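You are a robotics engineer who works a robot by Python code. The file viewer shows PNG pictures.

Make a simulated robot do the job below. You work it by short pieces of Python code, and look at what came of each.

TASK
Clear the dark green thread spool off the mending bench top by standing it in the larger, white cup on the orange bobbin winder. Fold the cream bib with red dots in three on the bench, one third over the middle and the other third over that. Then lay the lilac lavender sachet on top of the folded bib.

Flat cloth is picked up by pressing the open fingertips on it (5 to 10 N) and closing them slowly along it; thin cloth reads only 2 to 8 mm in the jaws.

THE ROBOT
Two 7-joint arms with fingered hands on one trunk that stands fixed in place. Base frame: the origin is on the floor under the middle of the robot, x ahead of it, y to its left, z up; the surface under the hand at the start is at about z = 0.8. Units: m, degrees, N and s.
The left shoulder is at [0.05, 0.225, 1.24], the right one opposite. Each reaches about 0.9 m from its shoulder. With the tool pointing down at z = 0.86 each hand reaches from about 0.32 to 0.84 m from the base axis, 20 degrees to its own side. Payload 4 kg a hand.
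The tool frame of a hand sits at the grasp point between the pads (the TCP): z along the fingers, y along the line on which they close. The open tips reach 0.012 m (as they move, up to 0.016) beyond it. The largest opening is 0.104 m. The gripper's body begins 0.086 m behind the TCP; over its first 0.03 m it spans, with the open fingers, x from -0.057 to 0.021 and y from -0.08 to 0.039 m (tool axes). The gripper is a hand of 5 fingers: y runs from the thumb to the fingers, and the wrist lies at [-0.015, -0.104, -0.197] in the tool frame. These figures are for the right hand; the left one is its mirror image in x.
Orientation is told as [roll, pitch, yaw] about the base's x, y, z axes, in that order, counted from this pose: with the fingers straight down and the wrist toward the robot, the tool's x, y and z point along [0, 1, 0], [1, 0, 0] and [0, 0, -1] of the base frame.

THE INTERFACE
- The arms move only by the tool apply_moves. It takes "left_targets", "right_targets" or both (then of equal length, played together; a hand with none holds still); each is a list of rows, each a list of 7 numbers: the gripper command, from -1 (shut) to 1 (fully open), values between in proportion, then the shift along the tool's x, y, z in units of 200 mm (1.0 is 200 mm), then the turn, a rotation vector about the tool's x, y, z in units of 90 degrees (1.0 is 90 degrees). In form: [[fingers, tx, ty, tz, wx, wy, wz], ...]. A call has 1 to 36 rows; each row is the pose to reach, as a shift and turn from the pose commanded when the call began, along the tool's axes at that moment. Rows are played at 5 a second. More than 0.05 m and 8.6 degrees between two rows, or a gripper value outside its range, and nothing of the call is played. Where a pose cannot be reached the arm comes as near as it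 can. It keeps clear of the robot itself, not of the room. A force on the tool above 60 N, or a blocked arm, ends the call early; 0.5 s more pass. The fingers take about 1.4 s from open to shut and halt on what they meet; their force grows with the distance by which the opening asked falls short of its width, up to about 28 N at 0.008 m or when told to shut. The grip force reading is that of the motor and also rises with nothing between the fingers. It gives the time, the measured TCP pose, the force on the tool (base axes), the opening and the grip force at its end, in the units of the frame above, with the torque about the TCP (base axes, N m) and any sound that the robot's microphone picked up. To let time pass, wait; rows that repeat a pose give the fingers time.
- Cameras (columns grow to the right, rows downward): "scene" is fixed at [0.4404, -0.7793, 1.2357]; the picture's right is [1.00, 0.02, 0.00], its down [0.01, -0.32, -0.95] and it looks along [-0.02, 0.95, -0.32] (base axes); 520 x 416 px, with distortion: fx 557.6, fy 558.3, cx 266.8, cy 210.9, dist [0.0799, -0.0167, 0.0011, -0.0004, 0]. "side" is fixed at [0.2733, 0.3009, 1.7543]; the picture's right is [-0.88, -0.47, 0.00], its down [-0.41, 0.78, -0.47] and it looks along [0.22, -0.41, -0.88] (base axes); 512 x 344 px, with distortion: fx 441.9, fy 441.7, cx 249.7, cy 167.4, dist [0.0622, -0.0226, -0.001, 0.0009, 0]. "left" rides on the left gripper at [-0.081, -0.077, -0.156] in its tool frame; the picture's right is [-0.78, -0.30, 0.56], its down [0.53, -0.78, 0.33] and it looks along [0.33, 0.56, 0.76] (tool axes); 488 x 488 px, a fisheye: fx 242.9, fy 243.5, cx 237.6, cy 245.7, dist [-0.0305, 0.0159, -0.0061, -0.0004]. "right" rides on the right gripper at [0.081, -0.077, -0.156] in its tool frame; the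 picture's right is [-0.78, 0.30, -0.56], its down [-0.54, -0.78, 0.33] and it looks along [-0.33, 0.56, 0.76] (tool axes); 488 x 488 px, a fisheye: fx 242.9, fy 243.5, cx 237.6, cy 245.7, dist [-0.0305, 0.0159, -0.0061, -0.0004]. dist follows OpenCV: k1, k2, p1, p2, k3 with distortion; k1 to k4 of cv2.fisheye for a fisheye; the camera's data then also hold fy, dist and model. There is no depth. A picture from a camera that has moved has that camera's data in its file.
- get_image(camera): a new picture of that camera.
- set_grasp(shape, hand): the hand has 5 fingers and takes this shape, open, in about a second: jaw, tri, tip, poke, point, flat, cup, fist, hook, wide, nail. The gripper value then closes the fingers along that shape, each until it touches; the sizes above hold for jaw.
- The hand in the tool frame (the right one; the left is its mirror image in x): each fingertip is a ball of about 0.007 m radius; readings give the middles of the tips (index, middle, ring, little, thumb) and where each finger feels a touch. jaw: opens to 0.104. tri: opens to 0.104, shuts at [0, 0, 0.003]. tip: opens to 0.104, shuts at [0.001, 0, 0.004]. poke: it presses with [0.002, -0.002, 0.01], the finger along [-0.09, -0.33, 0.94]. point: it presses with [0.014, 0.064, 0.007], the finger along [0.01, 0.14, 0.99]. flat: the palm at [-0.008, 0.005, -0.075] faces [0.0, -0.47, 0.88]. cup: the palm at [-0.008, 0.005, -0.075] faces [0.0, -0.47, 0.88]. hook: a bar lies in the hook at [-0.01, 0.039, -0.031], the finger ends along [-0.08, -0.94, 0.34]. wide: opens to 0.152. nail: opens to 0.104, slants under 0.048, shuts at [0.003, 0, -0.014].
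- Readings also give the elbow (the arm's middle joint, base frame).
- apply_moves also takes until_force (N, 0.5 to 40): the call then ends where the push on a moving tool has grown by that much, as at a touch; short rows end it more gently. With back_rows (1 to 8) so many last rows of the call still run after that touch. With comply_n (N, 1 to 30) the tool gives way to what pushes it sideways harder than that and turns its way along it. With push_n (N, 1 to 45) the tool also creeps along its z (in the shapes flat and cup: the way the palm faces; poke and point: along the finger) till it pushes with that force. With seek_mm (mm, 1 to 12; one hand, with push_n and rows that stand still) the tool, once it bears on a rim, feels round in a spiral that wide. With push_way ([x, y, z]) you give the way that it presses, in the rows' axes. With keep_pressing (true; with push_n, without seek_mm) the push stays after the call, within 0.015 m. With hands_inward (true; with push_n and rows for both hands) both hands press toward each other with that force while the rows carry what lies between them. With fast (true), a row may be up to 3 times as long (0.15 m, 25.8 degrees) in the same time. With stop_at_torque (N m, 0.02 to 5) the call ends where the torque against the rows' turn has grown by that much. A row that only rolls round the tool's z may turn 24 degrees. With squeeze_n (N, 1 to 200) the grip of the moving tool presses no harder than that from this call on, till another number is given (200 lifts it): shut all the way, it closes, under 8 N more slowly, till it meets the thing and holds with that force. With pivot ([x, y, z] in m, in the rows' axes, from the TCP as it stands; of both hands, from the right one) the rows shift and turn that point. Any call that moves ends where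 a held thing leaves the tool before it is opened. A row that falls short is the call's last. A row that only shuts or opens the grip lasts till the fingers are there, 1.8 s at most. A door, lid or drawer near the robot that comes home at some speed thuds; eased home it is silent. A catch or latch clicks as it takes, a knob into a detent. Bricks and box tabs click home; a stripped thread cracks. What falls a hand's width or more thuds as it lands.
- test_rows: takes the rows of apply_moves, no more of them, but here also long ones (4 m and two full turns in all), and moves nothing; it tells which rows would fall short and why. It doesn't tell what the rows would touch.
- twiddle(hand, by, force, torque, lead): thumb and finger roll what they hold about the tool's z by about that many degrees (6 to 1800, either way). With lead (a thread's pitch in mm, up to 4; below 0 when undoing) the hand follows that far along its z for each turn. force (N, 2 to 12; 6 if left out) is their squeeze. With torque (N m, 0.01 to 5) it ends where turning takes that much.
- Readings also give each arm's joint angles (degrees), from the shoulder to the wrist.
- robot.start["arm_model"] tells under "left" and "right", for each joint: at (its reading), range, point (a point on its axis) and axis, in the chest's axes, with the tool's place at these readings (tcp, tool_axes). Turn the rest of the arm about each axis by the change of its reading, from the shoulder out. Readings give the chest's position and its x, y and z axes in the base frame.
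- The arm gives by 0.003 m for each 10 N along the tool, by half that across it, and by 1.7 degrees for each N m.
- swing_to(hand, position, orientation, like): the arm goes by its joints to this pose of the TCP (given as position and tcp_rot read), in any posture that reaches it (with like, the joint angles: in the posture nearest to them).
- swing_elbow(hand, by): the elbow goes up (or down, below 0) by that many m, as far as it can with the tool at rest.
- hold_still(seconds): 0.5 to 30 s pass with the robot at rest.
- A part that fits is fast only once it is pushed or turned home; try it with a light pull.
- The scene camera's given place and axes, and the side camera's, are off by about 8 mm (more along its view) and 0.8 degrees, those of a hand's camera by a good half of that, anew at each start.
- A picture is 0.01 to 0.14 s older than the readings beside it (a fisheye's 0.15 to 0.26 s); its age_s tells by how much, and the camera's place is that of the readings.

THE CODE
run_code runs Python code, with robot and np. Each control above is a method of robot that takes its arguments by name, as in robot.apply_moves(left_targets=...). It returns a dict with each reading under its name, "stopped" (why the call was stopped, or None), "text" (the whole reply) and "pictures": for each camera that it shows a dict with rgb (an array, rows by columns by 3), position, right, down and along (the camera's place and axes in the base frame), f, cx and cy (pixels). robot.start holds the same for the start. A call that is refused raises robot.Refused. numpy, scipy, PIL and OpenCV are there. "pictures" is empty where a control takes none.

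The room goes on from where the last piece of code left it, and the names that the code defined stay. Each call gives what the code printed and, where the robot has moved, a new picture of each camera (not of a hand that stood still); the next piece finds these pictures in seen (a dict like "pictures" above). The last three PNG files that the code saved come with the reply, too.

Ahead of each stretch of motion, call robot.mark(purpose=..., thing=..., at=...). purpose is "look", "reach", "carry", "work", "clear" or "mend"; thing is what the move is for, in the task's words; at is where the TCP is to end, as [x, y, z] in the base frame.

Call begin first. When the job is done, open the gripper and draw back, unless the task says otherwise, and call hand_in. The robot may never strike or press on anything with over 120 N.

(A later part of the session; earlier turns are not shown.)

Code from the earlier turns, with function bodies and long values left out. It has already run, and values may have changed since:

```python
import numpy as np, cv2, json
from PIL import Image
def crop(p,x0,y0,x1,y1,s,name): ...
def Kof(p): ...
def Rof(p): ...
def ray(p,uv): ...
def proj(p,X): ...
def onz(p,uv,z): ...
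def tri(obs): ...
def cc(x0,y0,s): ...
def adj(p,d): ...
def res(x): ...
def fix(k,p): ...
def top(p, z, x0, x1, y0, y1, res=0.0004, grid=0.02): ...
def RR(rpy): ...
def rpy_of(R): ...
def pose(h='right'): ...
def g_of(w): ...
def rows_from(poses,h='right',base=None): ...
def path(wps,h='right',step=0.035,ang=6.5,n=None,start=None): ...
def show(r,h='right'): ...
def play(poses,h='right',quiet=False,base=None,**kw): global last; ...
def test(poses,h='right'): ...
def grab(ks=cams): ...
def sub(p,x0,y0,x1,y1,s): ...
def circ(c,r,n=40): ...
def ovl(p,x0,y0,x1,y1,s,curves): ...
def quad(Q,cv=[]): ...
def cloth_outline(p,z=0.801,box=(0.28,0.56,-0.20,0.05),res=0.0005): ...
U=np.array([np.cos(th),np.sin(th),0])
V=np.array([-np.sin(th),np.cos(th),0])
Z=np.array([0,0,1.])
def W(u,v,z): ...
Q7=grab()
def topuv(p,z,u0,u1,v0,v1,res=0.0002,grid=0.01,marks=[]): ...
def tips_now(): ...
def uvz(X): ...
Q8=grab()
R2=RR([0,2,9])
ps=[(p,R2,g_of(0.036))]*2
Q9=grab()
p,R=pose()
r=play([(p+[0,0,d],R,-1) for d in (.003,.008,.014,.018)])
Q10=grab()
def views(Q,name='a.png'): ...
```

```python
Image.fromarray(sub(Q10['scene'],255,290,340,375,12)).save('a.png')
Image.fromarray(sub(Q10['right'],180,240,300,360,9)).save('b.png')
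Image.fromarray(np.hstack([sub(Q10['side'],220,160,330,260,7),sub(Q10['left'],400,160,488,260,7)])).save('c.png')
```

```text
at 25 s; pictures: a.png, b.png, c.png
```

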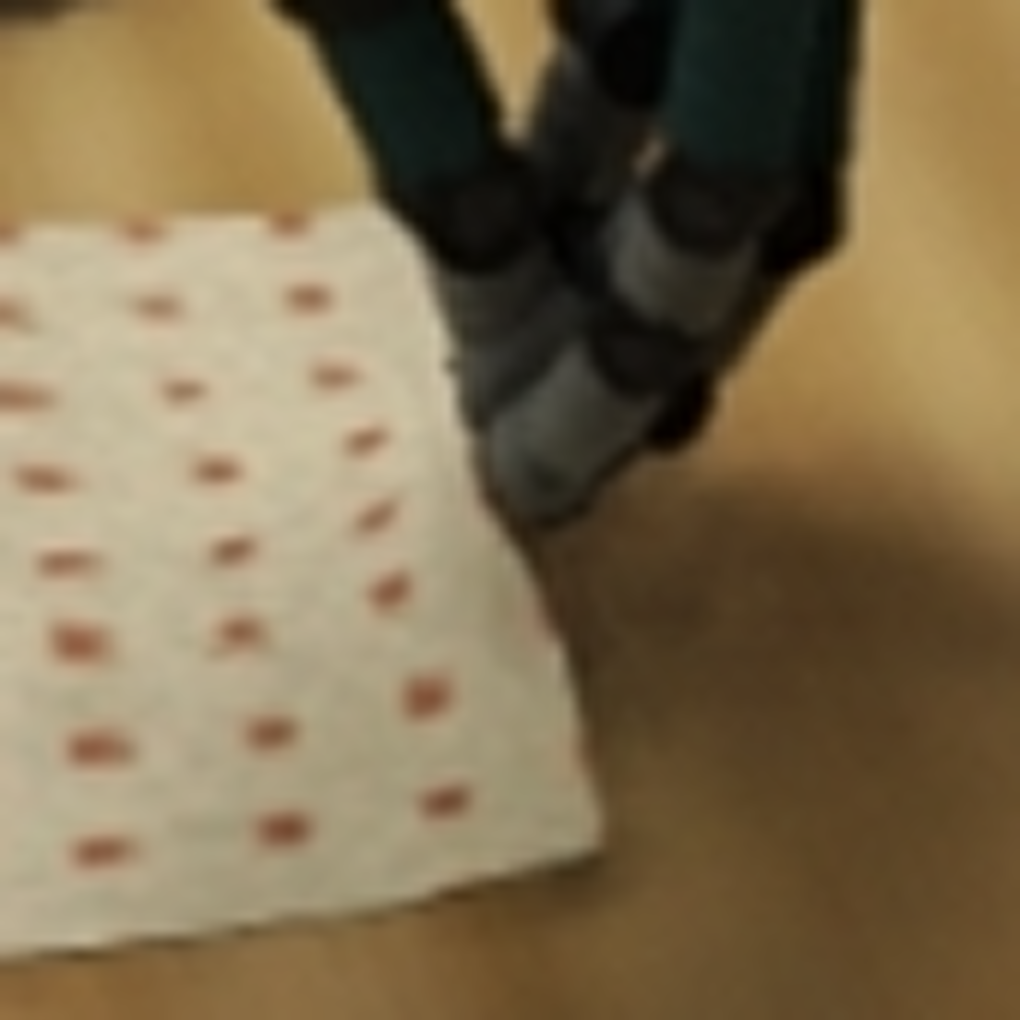

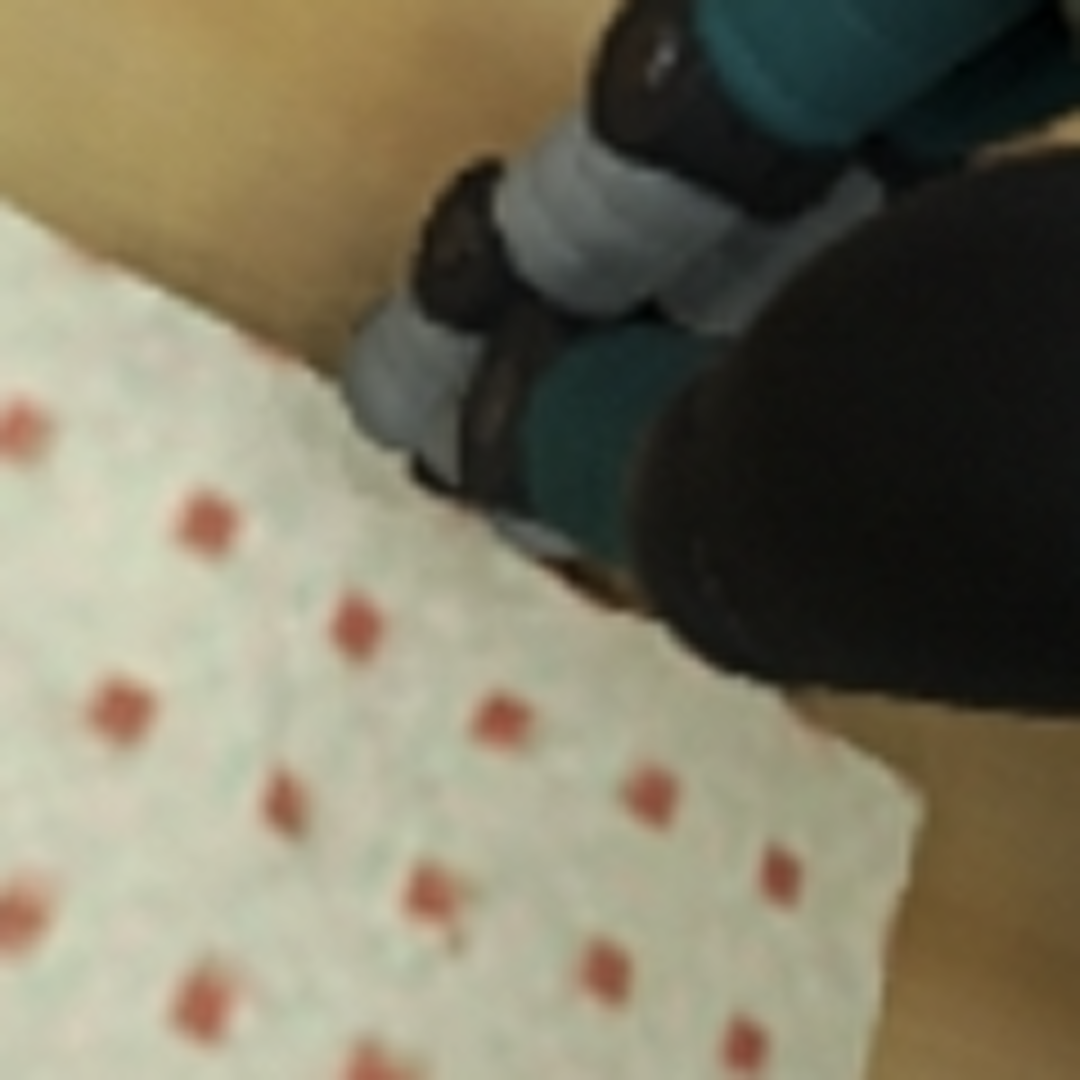

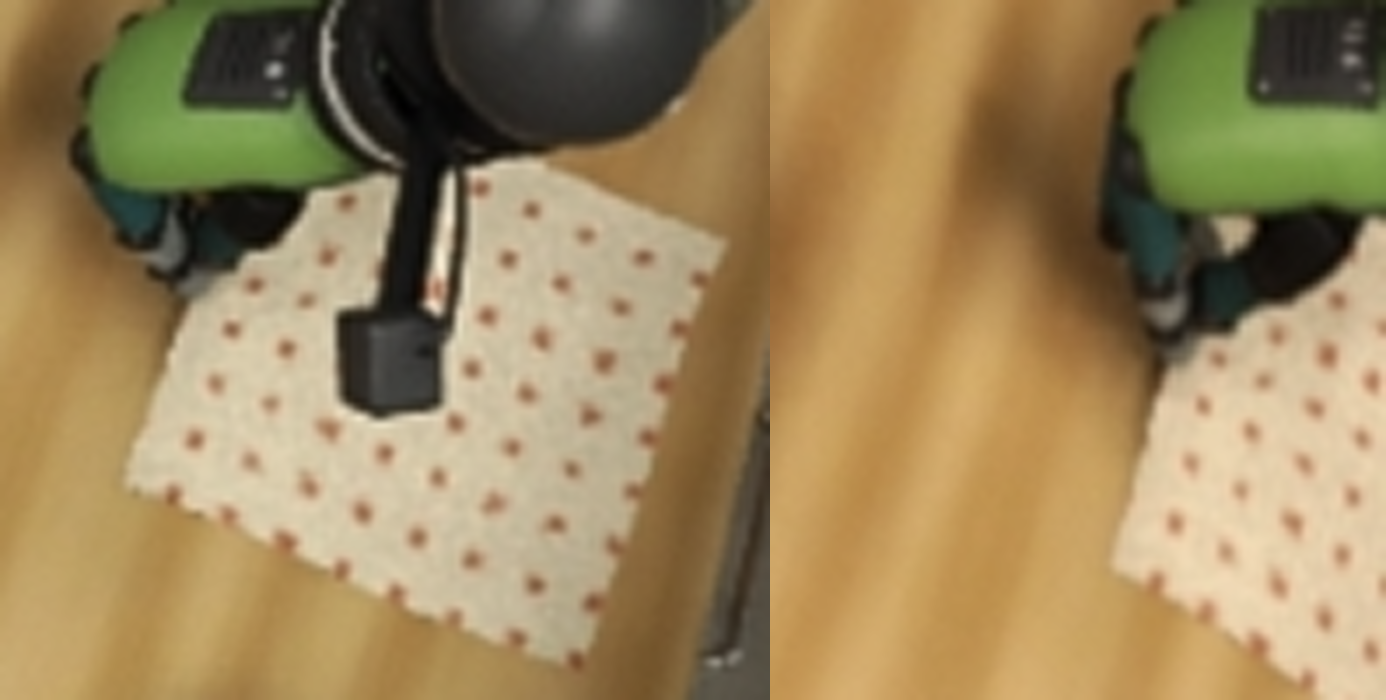

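```python
from scipy import ndimage as ndi
def dots(p,box,s=6):
    x0,y0,x1,y1=box; im=sub(p,x0,y0,x1,y1,s).astype(float)
    sc_=(im[...,0]-im[...,1])/(im.sum(2)+1)-0.6*np.abs(im[...,1]-im[...,2]-8)/(im.sum(2)+1)
    sc_=ndi.gaussian_filter(sc_,3); lab,n=ndi.label(sc_>0.035); out=[]
    for i in range(1,n+1):
        m=lab==i
        if 30<m.sum()<6000:
            cy,cx=ndi.center_of_mass((sc_-0.035)*m); out.append((x0+(cx+.5)/s-.5,y0+(cy+.5)/s-.5))
    return np.array(out)
a=cc(255,290,12); b=cc(180,240,9)
pairs={'r1c3':(a(366,440),b(208,524)),'r1c4':(a(377,517),b(358,628)),'r1c5':(a(391,592),b(503,720)),'r1c6':(a(428,696),b(652,797)),'r1c7':(a(447,801),b(779,877)),'r1c2':(a(333,377),b(20,432)),
'r2c3':(a(217,471),b(122,712)),'r2c4':(a(233,551),b(285,803)),'r2c5':(a(240,633),b(430,892)),'r2c6':(a(272,733),b(604,973)),'r2c7':(a(285,829),b(745,1045)),'r3c3':(a(43,479),b(18,918)),'r3c4':(a(65,562),b(205,1005)),'corner':(a(603,848),b(925,795)),'e6':(a(541,615),b(665,625))}
for k,(s1,s2) in pairs.items():
    X,e=tri([(Q10['scene'],s1),(Q10['right'],s2)]); print(k,uvz(X)[0],e)
```

```text
r1c3 [0.0396 0.0166 0.8026] [array([ 0.3, -0.1]), array([-0.2,  0.4])]
r1c4 [ 0.0378 -0.0014  0.8027] [array([ 0.2, -0.1]), array([-0.2,  0.4])]
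r1c5 [ 0.0363 -0.0191  0.8035] [array([ 0.2, -0.1]), array([-0.1,  0.3])]
r1c6 [ 0.0367 -0.0395  0.8022] [array([ 0.1, -0. ]), array([-0. ,  0.1])]
r1c7 [ 0.0352 -0.0591  0.8013] [array([ 0., -0.]), array([-0. ,  0.1])]
r1c2 [0.0389 0.0359 0.8004] [array([ 0.3, -0.1]), array([-0.3,  0.5])]
r2c3 [0.0207 0.0163 0.8001] [array([ 0.1, -0. ]), array([-0.1,  0.1])]
r2c4 [ 0.0199 -0.002   0.8002] [array([ 0.1, -0. ]), array([-0.1,  0.2])]
r2c5 [ 0.0181 -0.0198  0.8002] [array([ 0.2, -0. ]), array([-0.1,  0.3])]
r2c6 [ 0.018  -0.0417  0.8007] [array([-0.,  0.]), array([ 0. , -0.1])]
r2c7 [ 0.0165 -0.0614  0.8012] [array([ 0.1, -0. ]), array([-0. ,  0.1])]
r3c3 [-0.0007  0.0179  0.8002] [array([ 0., -0.]), array([-0.,  0.])]
r3c4 [-0.0007 -0.0017  0.8005] [array([-0.1,  0. ]), array([ 0.1, -0.2])]
corner [ 0.0503 -0.074   0.8036] [array([ 0.3, -0.1]), array([-0.2,  0.4])]
e6 [ 0.052  -0.0316  0.8066] [array([ 0.4, -0.2]), array([-0.3,  0.5])]
at 25 s; pictures: none, as the robot has not moved
```

```python
Q11=grab(['scene','right'])
Image.fromarray(np.hstack([sub(Q11['scene'],255,295,335,375,9),sub(Q11['right'],190,250,270,330,9)])).save('a.png')
for k in ('scene','right'): print(k,(proj(Q11[k],tips_now())+.5-([255,295] if k=='scene' else [190-80,250]))*9)
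```

```text
scene [[372.4456 207.1189]
 [378.2042 257.1504]
 [396.948  306.5209]
 [424.3771 273.6862]
 [381.038  217.4935]]
right [[1058.368   318.1466]
 [1181.3907  415.8396]
 [1366.4301  518.0623]
 [1567.327   547.0174]
 [1141.2797  355.5635]]
at 25 s; pictures: a.png
```

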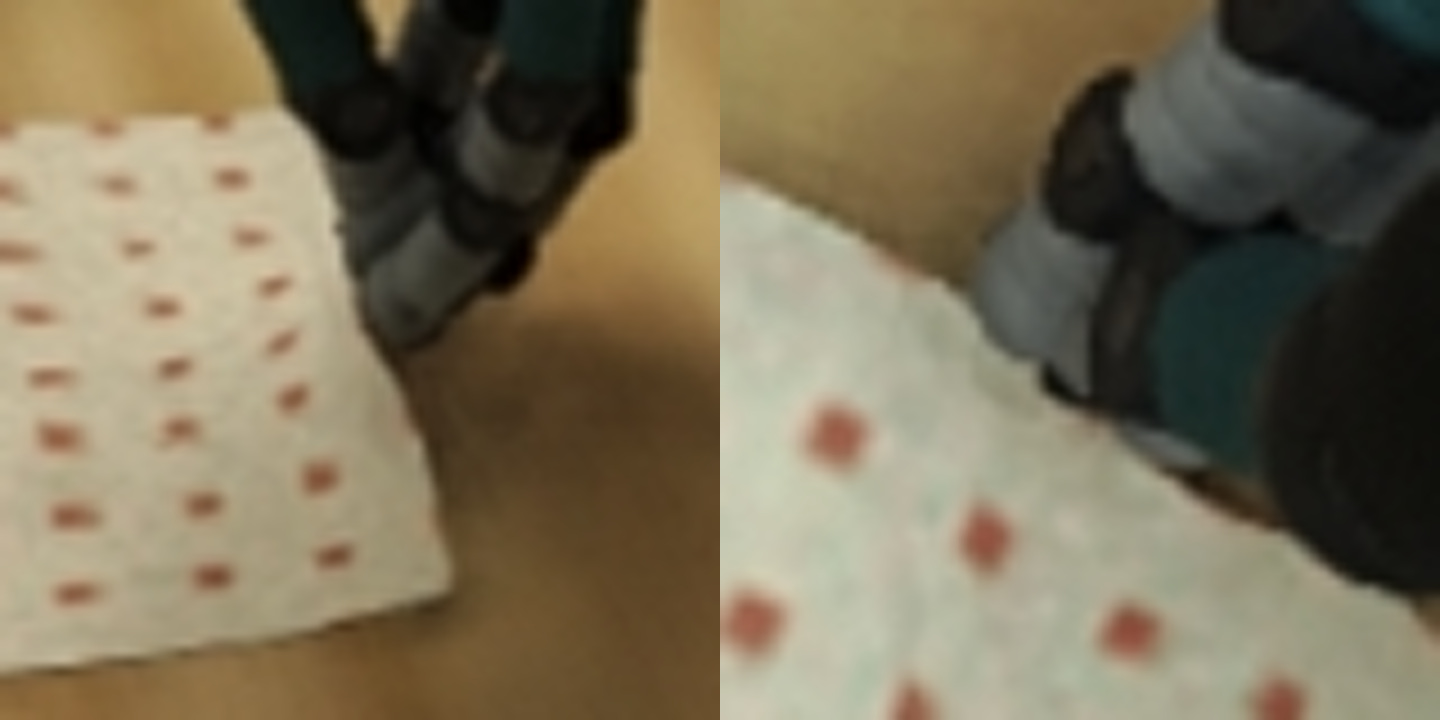

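```python
a=cc(255,295,9); b=cc(190,250,9)
es=np.array([a(*x) for x in [(295,108),(320,145),(333,200),(340,240),(355,285),(368,325),(395,375),(420,425),(440,510),(452,590)]])
es=np.vstack([np.linspace(es[i],es[i+1],30) for i in range(len(es)-1)])
for x in [(725,175),(850,235),(935,280),(1090,420),(1160,465),(1250,518),(1420,610)]:
    o,d=ray(Q11['right'],b(x[0]-720,x[1])); best=None
    for z in np.arange(.797,.83,.0003):
        X=o+d*(z-o[2])/d[2]; e=np.linalg.norm(es-proj(Q11['scene'],X),axis=1).min()
        if best is None or e<best[0]: best=(e,X)
    print(x,round(best[0],2),uvz(best[1])[0])
Image.fromarray(topuv(Q11['side'],0.8005,-.14,.09,-.11,.23,res=.0003,grid=.02)).save('a.png')
```

```text
(725, 175) 0.23 [0.0515 0.0399 0.8144]
(850, 235) 0.67 [0.0501 0.0293 0.8207]
(935, 280) 0.71 [0.0489 0.0221 0.8246]
(1090, 420) 0.04 [0.0473 0.0012 0.8192]
(1160, 465) 0.02 [ 0.0474 -0.0078  0.818 ]
(1250, 518) 0.02 [ 0.0473 -0.0189  0.8177]
(1420, 610) 0.09 [ 0.0522 -0.0497  0.8063]
Traceback (most recent call last):
  File "code27", line 11, in <module>
    Image.fromarray(topuv(Q11['side'],0.8005,-.14,.09,-.11,.23,res=.0003,grid=.02)).save('a.png')
                          ~~~^^^^^^^^
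KeyError: 'side'
at 25 s; pictures: none, as the robot has not moved
```

```python
p,R=pose()
tg=p+0.012*U+0.012*Z
robot.mark(purpose='work',thing='cream bib with red dots',at=tg.tolist())
r=play([(p+(tg-p)*s,R,-1) for s in (.2,.5,.8,1)])
print(uvz(tips_now()))
Q12=grab(); views(Q12)
```

```text
t 26.0 stopped None
  position [0.4774, -0.0606, 0.8363]
  tcp_rot [-0.2, 2.1, 8.9]
  contact_force [0.2, 0.3, 0.0]
  moment [0.01, 0.02, -0.01]
  gripper_width 0.0
  grip_force 28.1
  fingertips [[0.0078, 0.0024, 0.004], [-0.0108, 0.0001, 0.0015], [-0.0287, 0.0038, 0.0004], [-0.0416, 0.0052, -0.0113], [-0.0009, 0.0031, -0.0002]]
  joint angles [50.7, 34.4, -80.8, 112.6, 22.4, -76.5, 70.9]
  elbow [0.2804, -0.4057, 1.0514]
[[ 0.0678  0.0083  0.8322]
 [ 0.0655 -0.0102  0.8348]
 [ 0.0692 -0.0281  0.8359]
 [ 0.071  -0.041   0.8475]
 [ 0.0686 -0.0003  0.8364]]
at 26 s; pictures: scene, right, side, a.png
```

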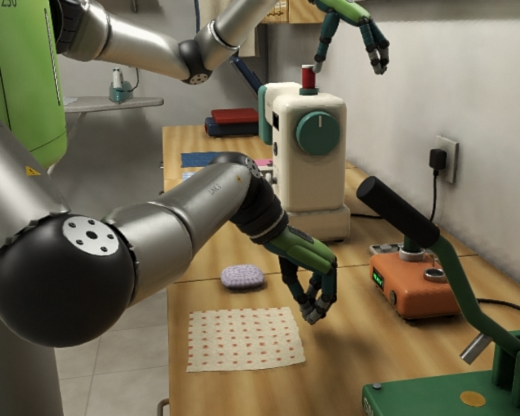

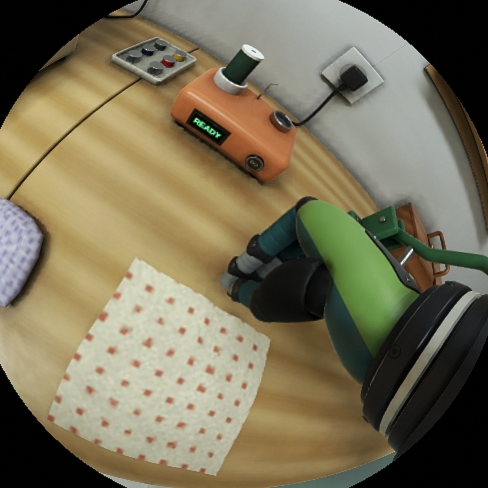

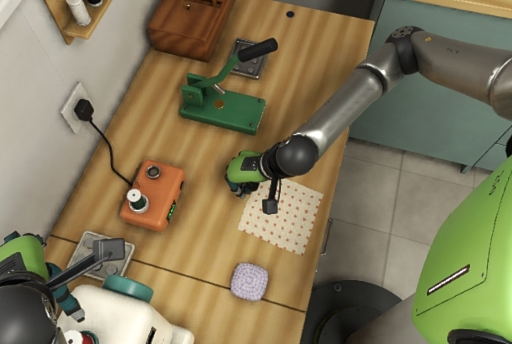

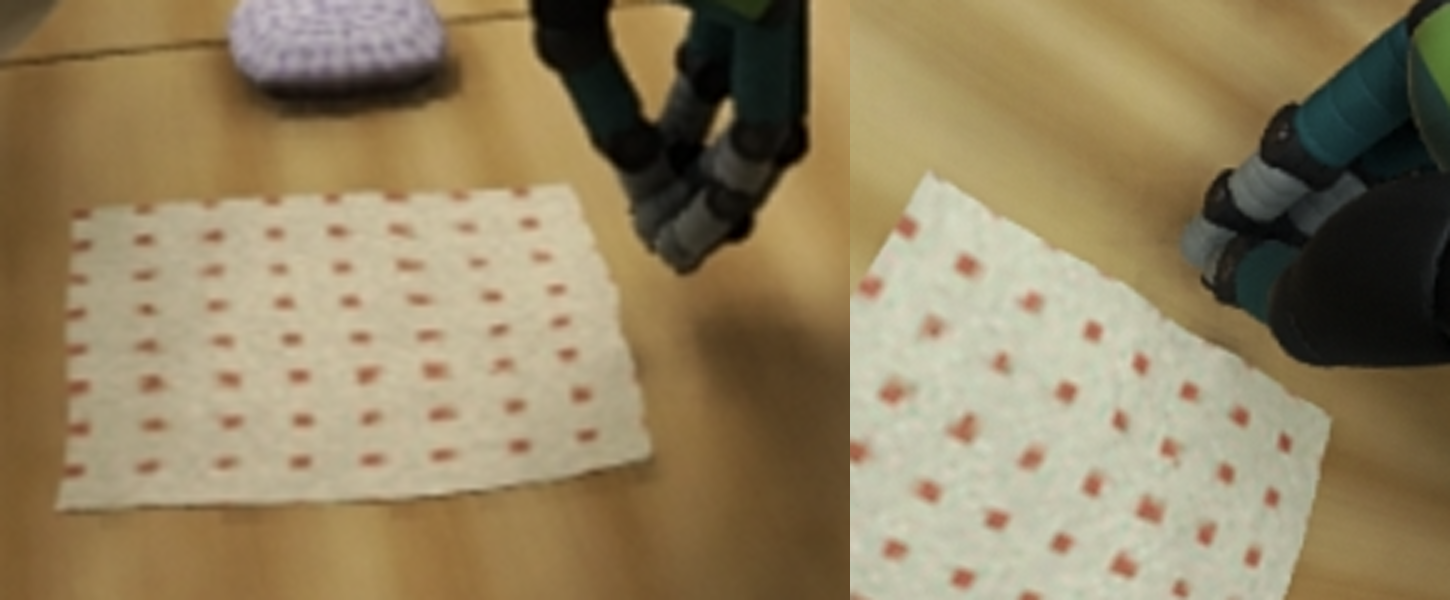

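```python
Q13=grab()
Image.fromarray(np.hstack([topuv(Q13['right'],0.8005,-.14,.09,-.1,.1,res=.00025,grid=.02),topuv(Q13['scene'],0.8005,-.14,.09,-.1,.1,res=.00025,grid=.02)])).save('a.png')
Image.fromarray(sub(Q13['right'],100,240,290,420,6)).save('b.png')
```

```text
at 28 s; pictures: a.png, b.png
```

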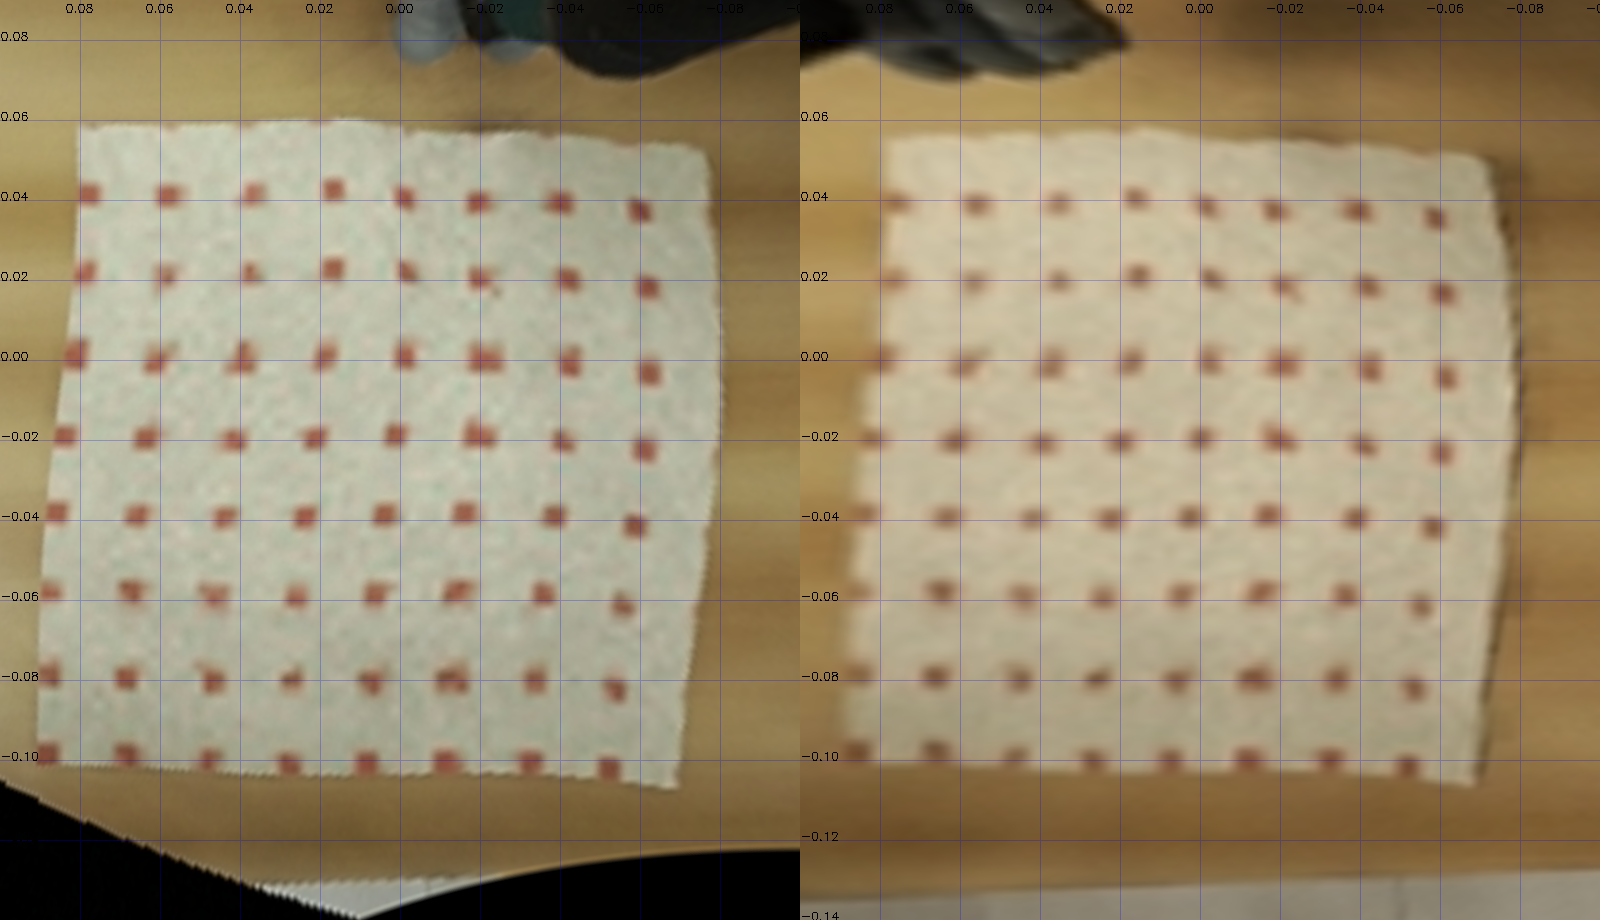

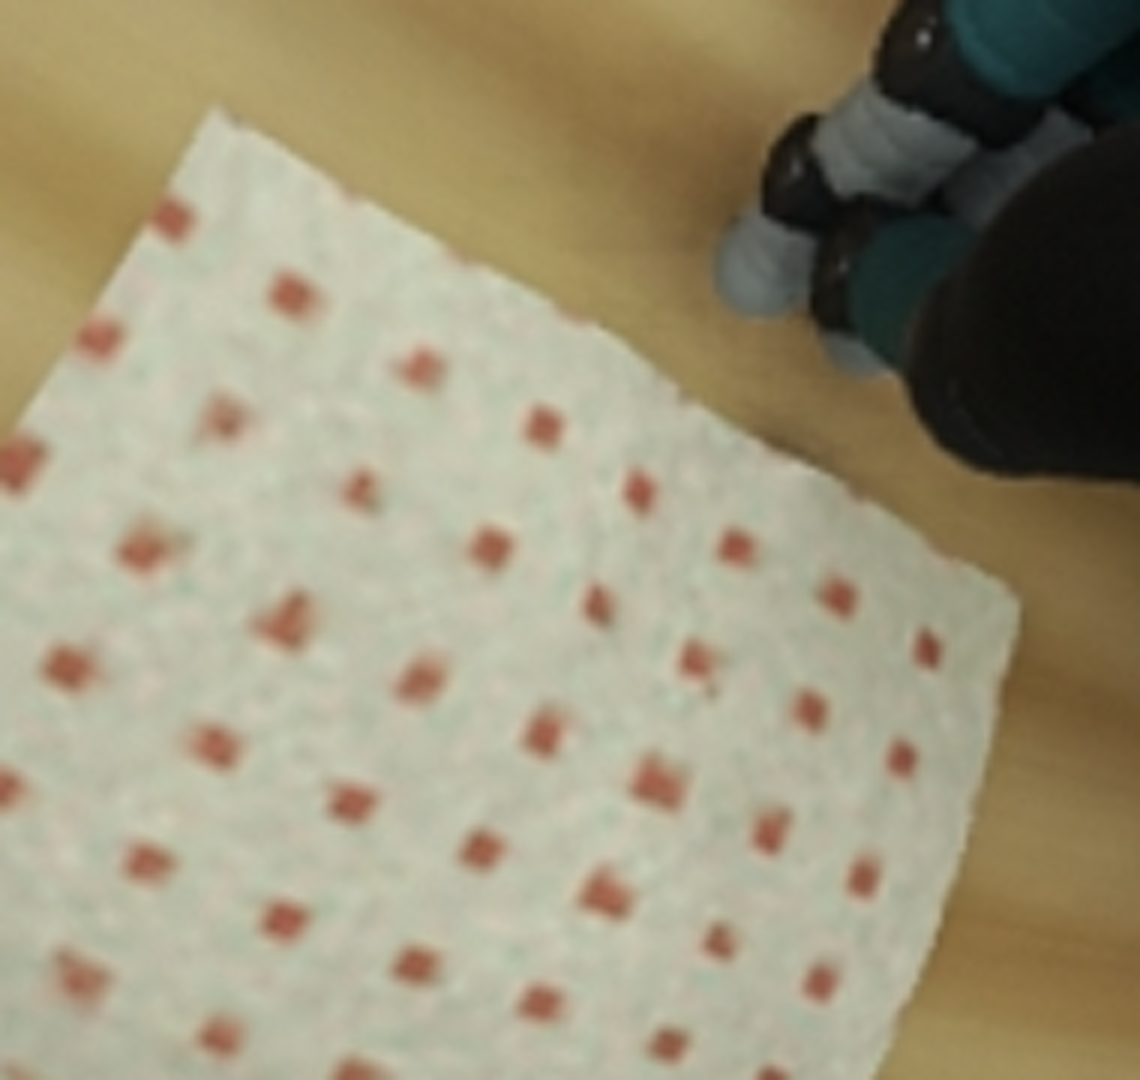

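```python
def tipsat(pos,rot,ft): return np.array(ft)@RR(rot).T+np.array(pos)
ft=[[0.0055,0.025,0.0033],[-0.0106,0.0246,0.0041],[-0.0269,0.0255,-0.0001],[-0.0422,0.0286,-0.0114],[-0.0001,-0.0258,0.0036]]
t7=tipsat([0.4798,-0.0611,0.8233],[-0.3,0,9.2],ft); t8=tipsat([0.481,-0.0586,0.8132],[0.1,0.1,9],ft)
def balls(p,T,x0,y0,x1,y1,s,r=.007):
    im=sub(p,x0,y0,x1,y1,s).copy()
    for X in T:
        u=(proj(p,X)+.5-[x0,y0])*s; rr=r*p['f']/np.linalg.norm(X-p['position'])*s
        cv2.circle(im,(int(u[0]),int(u[1])),int(rr),(255,0,0),1)
        u=(proj(p,np.r_[X[:2],0.8])+.5-[x0,y0])*s; cv2.circle(im,(int(u[0]),int(u[1])),2,(0,0,255),-1)
    return im
Image.fromarray(np.vstack([np.hstack([balls(Q7['scene'],t7,275,300,345,345,11),balls(Q8['scene'],t8,275,300,345,345,11)]),np.hstack([balls(Q7['right'],t7,200,240,290,340,8),balls(Q8['right'],t8,200,240,290,340,8),np.zeros((800,100,3),np.uint8)])])).save('a.png')
```

```text
at 28 s; pictures: a.png
```

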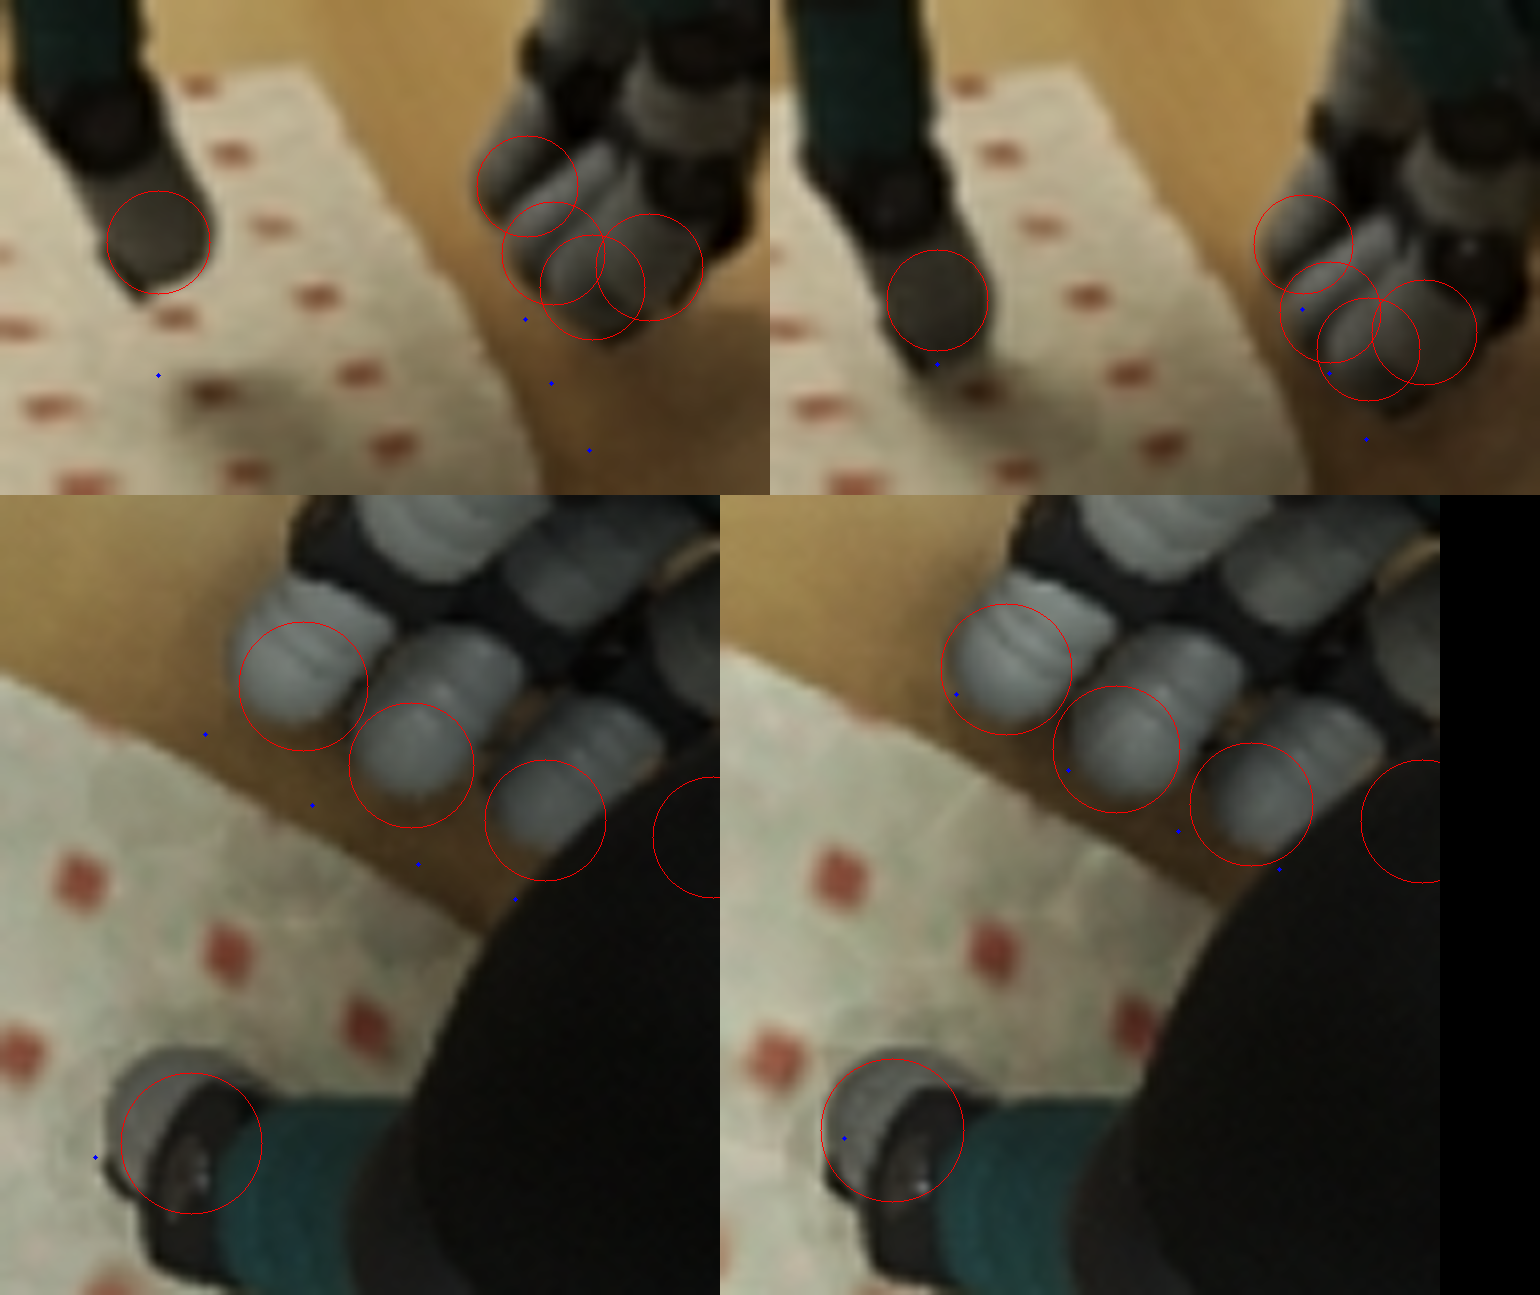

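```python
T=W(0.0362,0.005,0.8125)
robot.mark(purpose='mend',thing='cream bib with red dots',at=T.tolist())
o=[0,0.7,7]
ps=path([(T+0.008*U+0.016*Z,o,g_of(0.034)),(T+0.005*Z,o,g_of(0.039))],step=0.012)
r=play(ps,quiet=True)
p,R=pose(); print(uvz(p),r['right_tcp_rot'])
R=RR(o)
r=play([(np.r_[T[:2],p[2]-d],R,g_of(0.039)) for d in np.arange(.002,.0121,.002)],until_force=5)
print(uvz(tips_now()))
def cop(r):
    F=np.array(r['right_contact_force']);M=np.array(r['right_moment']); rz=-0.012
    rx=(rz*F[0]-M[1])/F[2]; ry=(M[0]+rz*F[1])/F[2]; x=np.array([rx,ry,0]); print('cop u,v',round(x@U,4),round(x@V,4),'F',F)
cop(r)
Q14=grab(); views(Q14)
```

```text
[[0.0341 0.0044 0.8189]] [0.2, 0.6, 7.2]
t 31.4 stopped stopped in row 6 (right hand): the force on the tool changed by as much as was asked; the commanded pose now lies on the row's line, as far along as the tool got
  position [0.4483, -0.0602, 0.8125]
  tcp_rot [0.2, 0.5, 6.7]
  contact_force [-0.7, -0.7, 2.4]
  moment [-0.02, 0.08, 0.01]
  gripper_width 0.0377
  grip_force 0.1
  fingertips [[0.006, 0.0261, 0.0038], [-0.0116, 0.026, 0.0038], [-0.0281, 0.0267, 0.0004], [-0.0419, 0.0292, -0.0123], [0.0001, -0.0266, 0.0029]]
  joint angles [46.5, 34.6, -83.2, 114.7, 14.9, -77.5, 76.6]
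  elbow [0.2702, -0.4085, 1.0359]
[[ 0.0631  0.0105  0.8085]
 [ 0.0623 -0.0071  0.8084]
 [ 0.0624 -0.0236  0.8118]
 [ 0.0644 -0.0376  0.8244]
 [ 0.0102  0.0067  0.8098]]
cop u,v -0.0302 -0.0001 F [-0.7 -0.7  2.4]
at 31 s; pictures: scene, right, side, a.png
```

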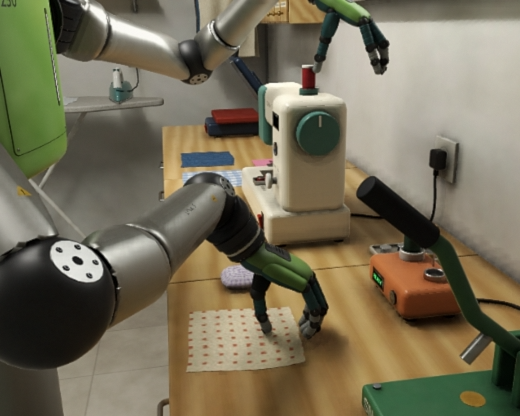

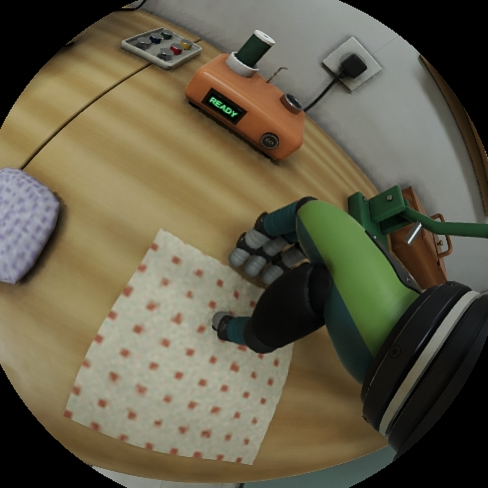

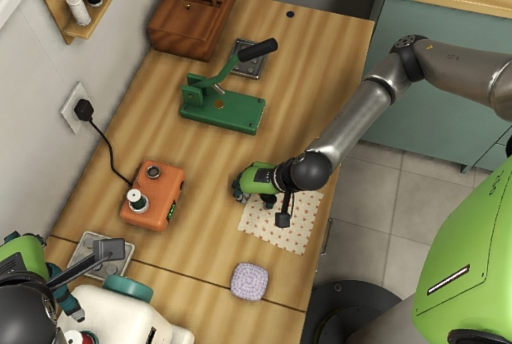

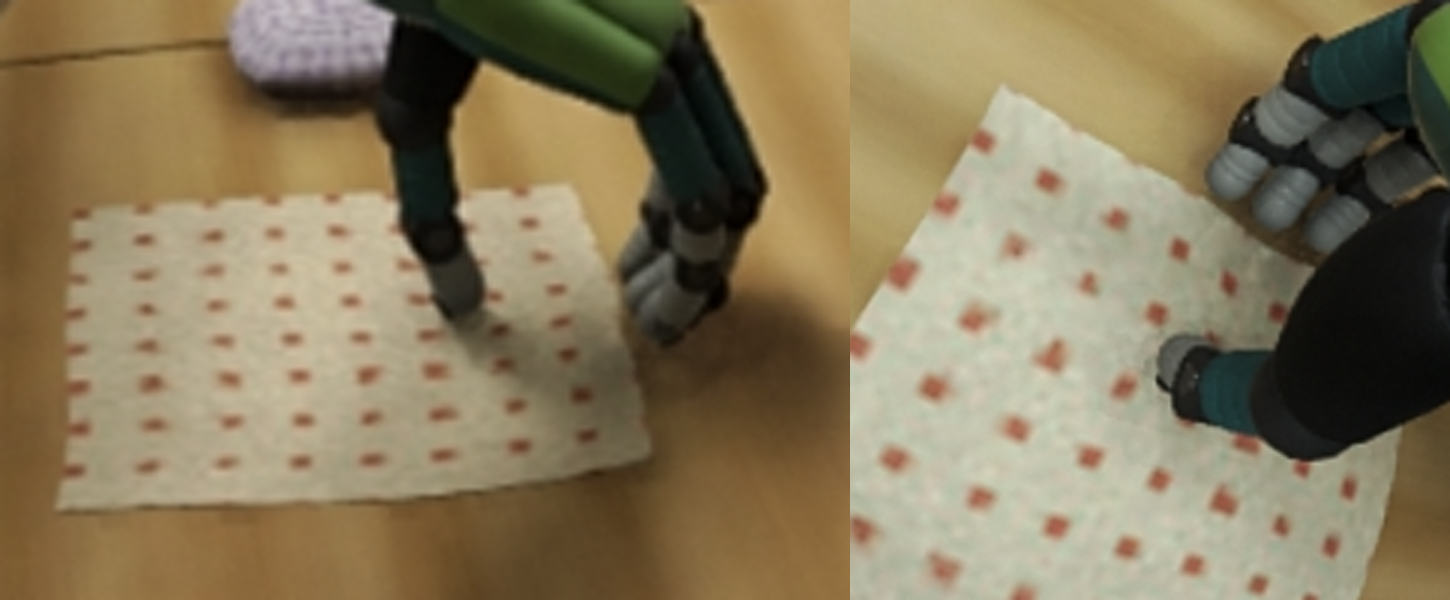

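```python
p,R=pose(); U2=R[:,1].copy(); U2[2]=0; U2/=np.linalg.norm(U2)
robot.mark(purpose='work',thing='cream bib with red dots',at=(p+0.019*U2).tolist())
ps=[(p,R,g_of(0.039))]*3
for w in (0.035,0.031,0.027,0.023,0.019): ps.append((p+U2*(0.039-w)/2,R,g_of(w)))
r=play(ps,push_n=7)
print(uvz(tips_now())); cop(r)
Q15=grab(); views(Q15)
```

```text
t 33.5 stopped None
  position [0.4582, -0.0584, 0.8109]
  tcp_rot [0.3, 0.3, 6.7]
  contact_force [-0.1, -0.4, 7.2]
  moment [0.01, -0.01, -0.04]
  gripper_width 0.014
  grip_force 3.4
  fingertips [[0.0044, 0.0095, 0.0021], [-0.0116, 0.0109, 0.0018], [-0.0287, 0.0102, 0.0012], [-0.0427, 0.0122, -0.0121], [0.0005, -0.0051, -0.0003]]
  joint angles [46.7, 34.0, -82.7, 112.8, 15.1, -76.3, 76.0]
  elbow [0.271, -0.4045, 1.0352]
  right_touch [[0.0092, 0.0086, 0.0097], [-0.0072, 0.008, 0.0101], None, None, None]
[[ 0.0565  0.0098  0.8088]
 [ 0.0573 -0.0063  0.809 ]
 [ 0.0559 -0.0233  0.8095]
 [ 0.0574 -0.0375  0.8227]
 [ 0.0418  0.0064  0.8112]]
cop u,v 0.0019 0.0018 F [-0.1 -0.4  7.2]
at 34 s; pictures: scene, right, side, a.png
```

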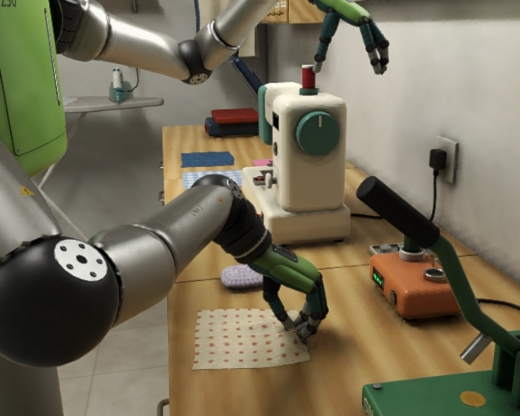

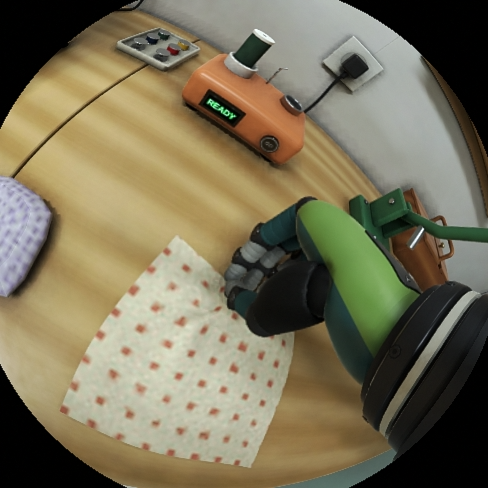

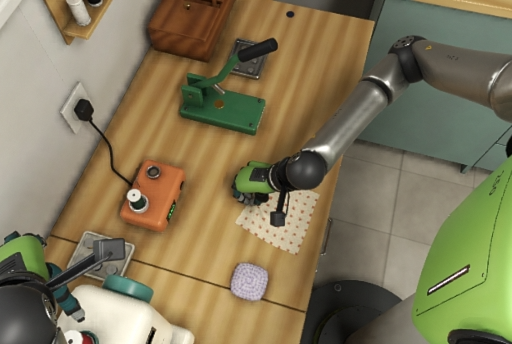

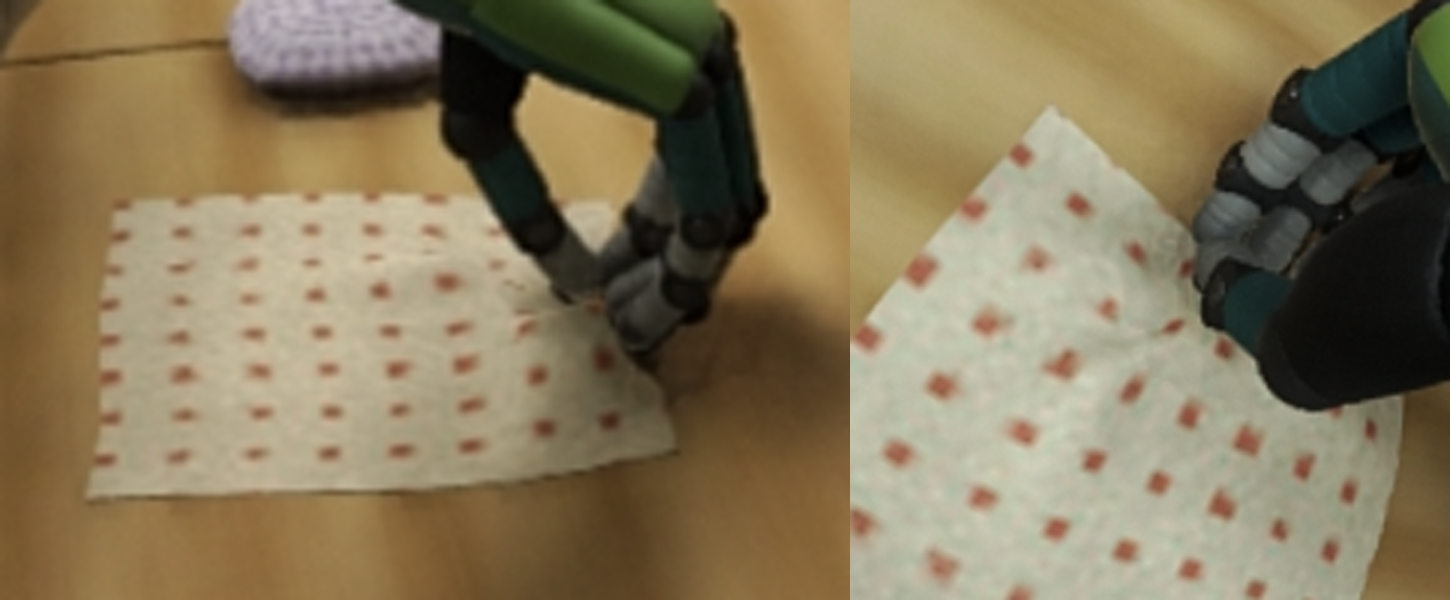

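```python
Image.fromarray(np.hstack([sub(Q15['scene'],255,295,335,375,9),sub(Q15['right'],170,240,270,340,7)[:700].repeat(1,0)[np.r_[0:700,[699]*20]]])).save('b.png')
p,R=pose()
ps=[(p,R,g_of(w)) for w in (0.013,0.007,0.0)]
r=play(ps,push_n=5)
print(uvz(tips_now())); cop(r)
Q16=grab(); views(Q16)
```

```text
t 35.4 stopped stopped in row 3 (right hand): the held thing left the tool; the commanded pose is now the measured one
  position [0.4589, -0.0583, 0.8111]
  tcp_rot [0.4, 0.3, 6.7]
  contact_force [1.1, -1.6, 4.2]
  moment [0.05, 0.0, 0.01]
  gripper_width 0.0
  grip_force 0.0
  fingertips [[0.0052, 0.0083, 0.0056], [-0.0113, 0.0046, 0.0045], [-0.0278, 0.0006, 0.0005], [-0.0423, 0.0041, -0.0116], [-0.0005, -0.002, 0.0019]]
  joint angles [46.8, 34.1, -82.5, 113.1, 15.3, -76.4, 75.9]
  elbow [0.2704, -0.4038, 1.0347]
  right_touch [[0.0083, 0.0066, 0.0082], [-0.0077, 0.0028, 0.0081], None, None, None]
[[ 0.0561  0.0106  0.8055]
 [ 0.0517 -0.0057  0.8065]
 [ 0.0471 -0.0221  0.8104]
 [ 0.05   -0.0368  0.8224]
 [ 0.0456  0.0053  0.8092]]
cop u,v -0.0005 0.0168 F [ 1.1 -1.6  4.2]
at 35 s; pictures: scene, right, side, b.png, a.png
```

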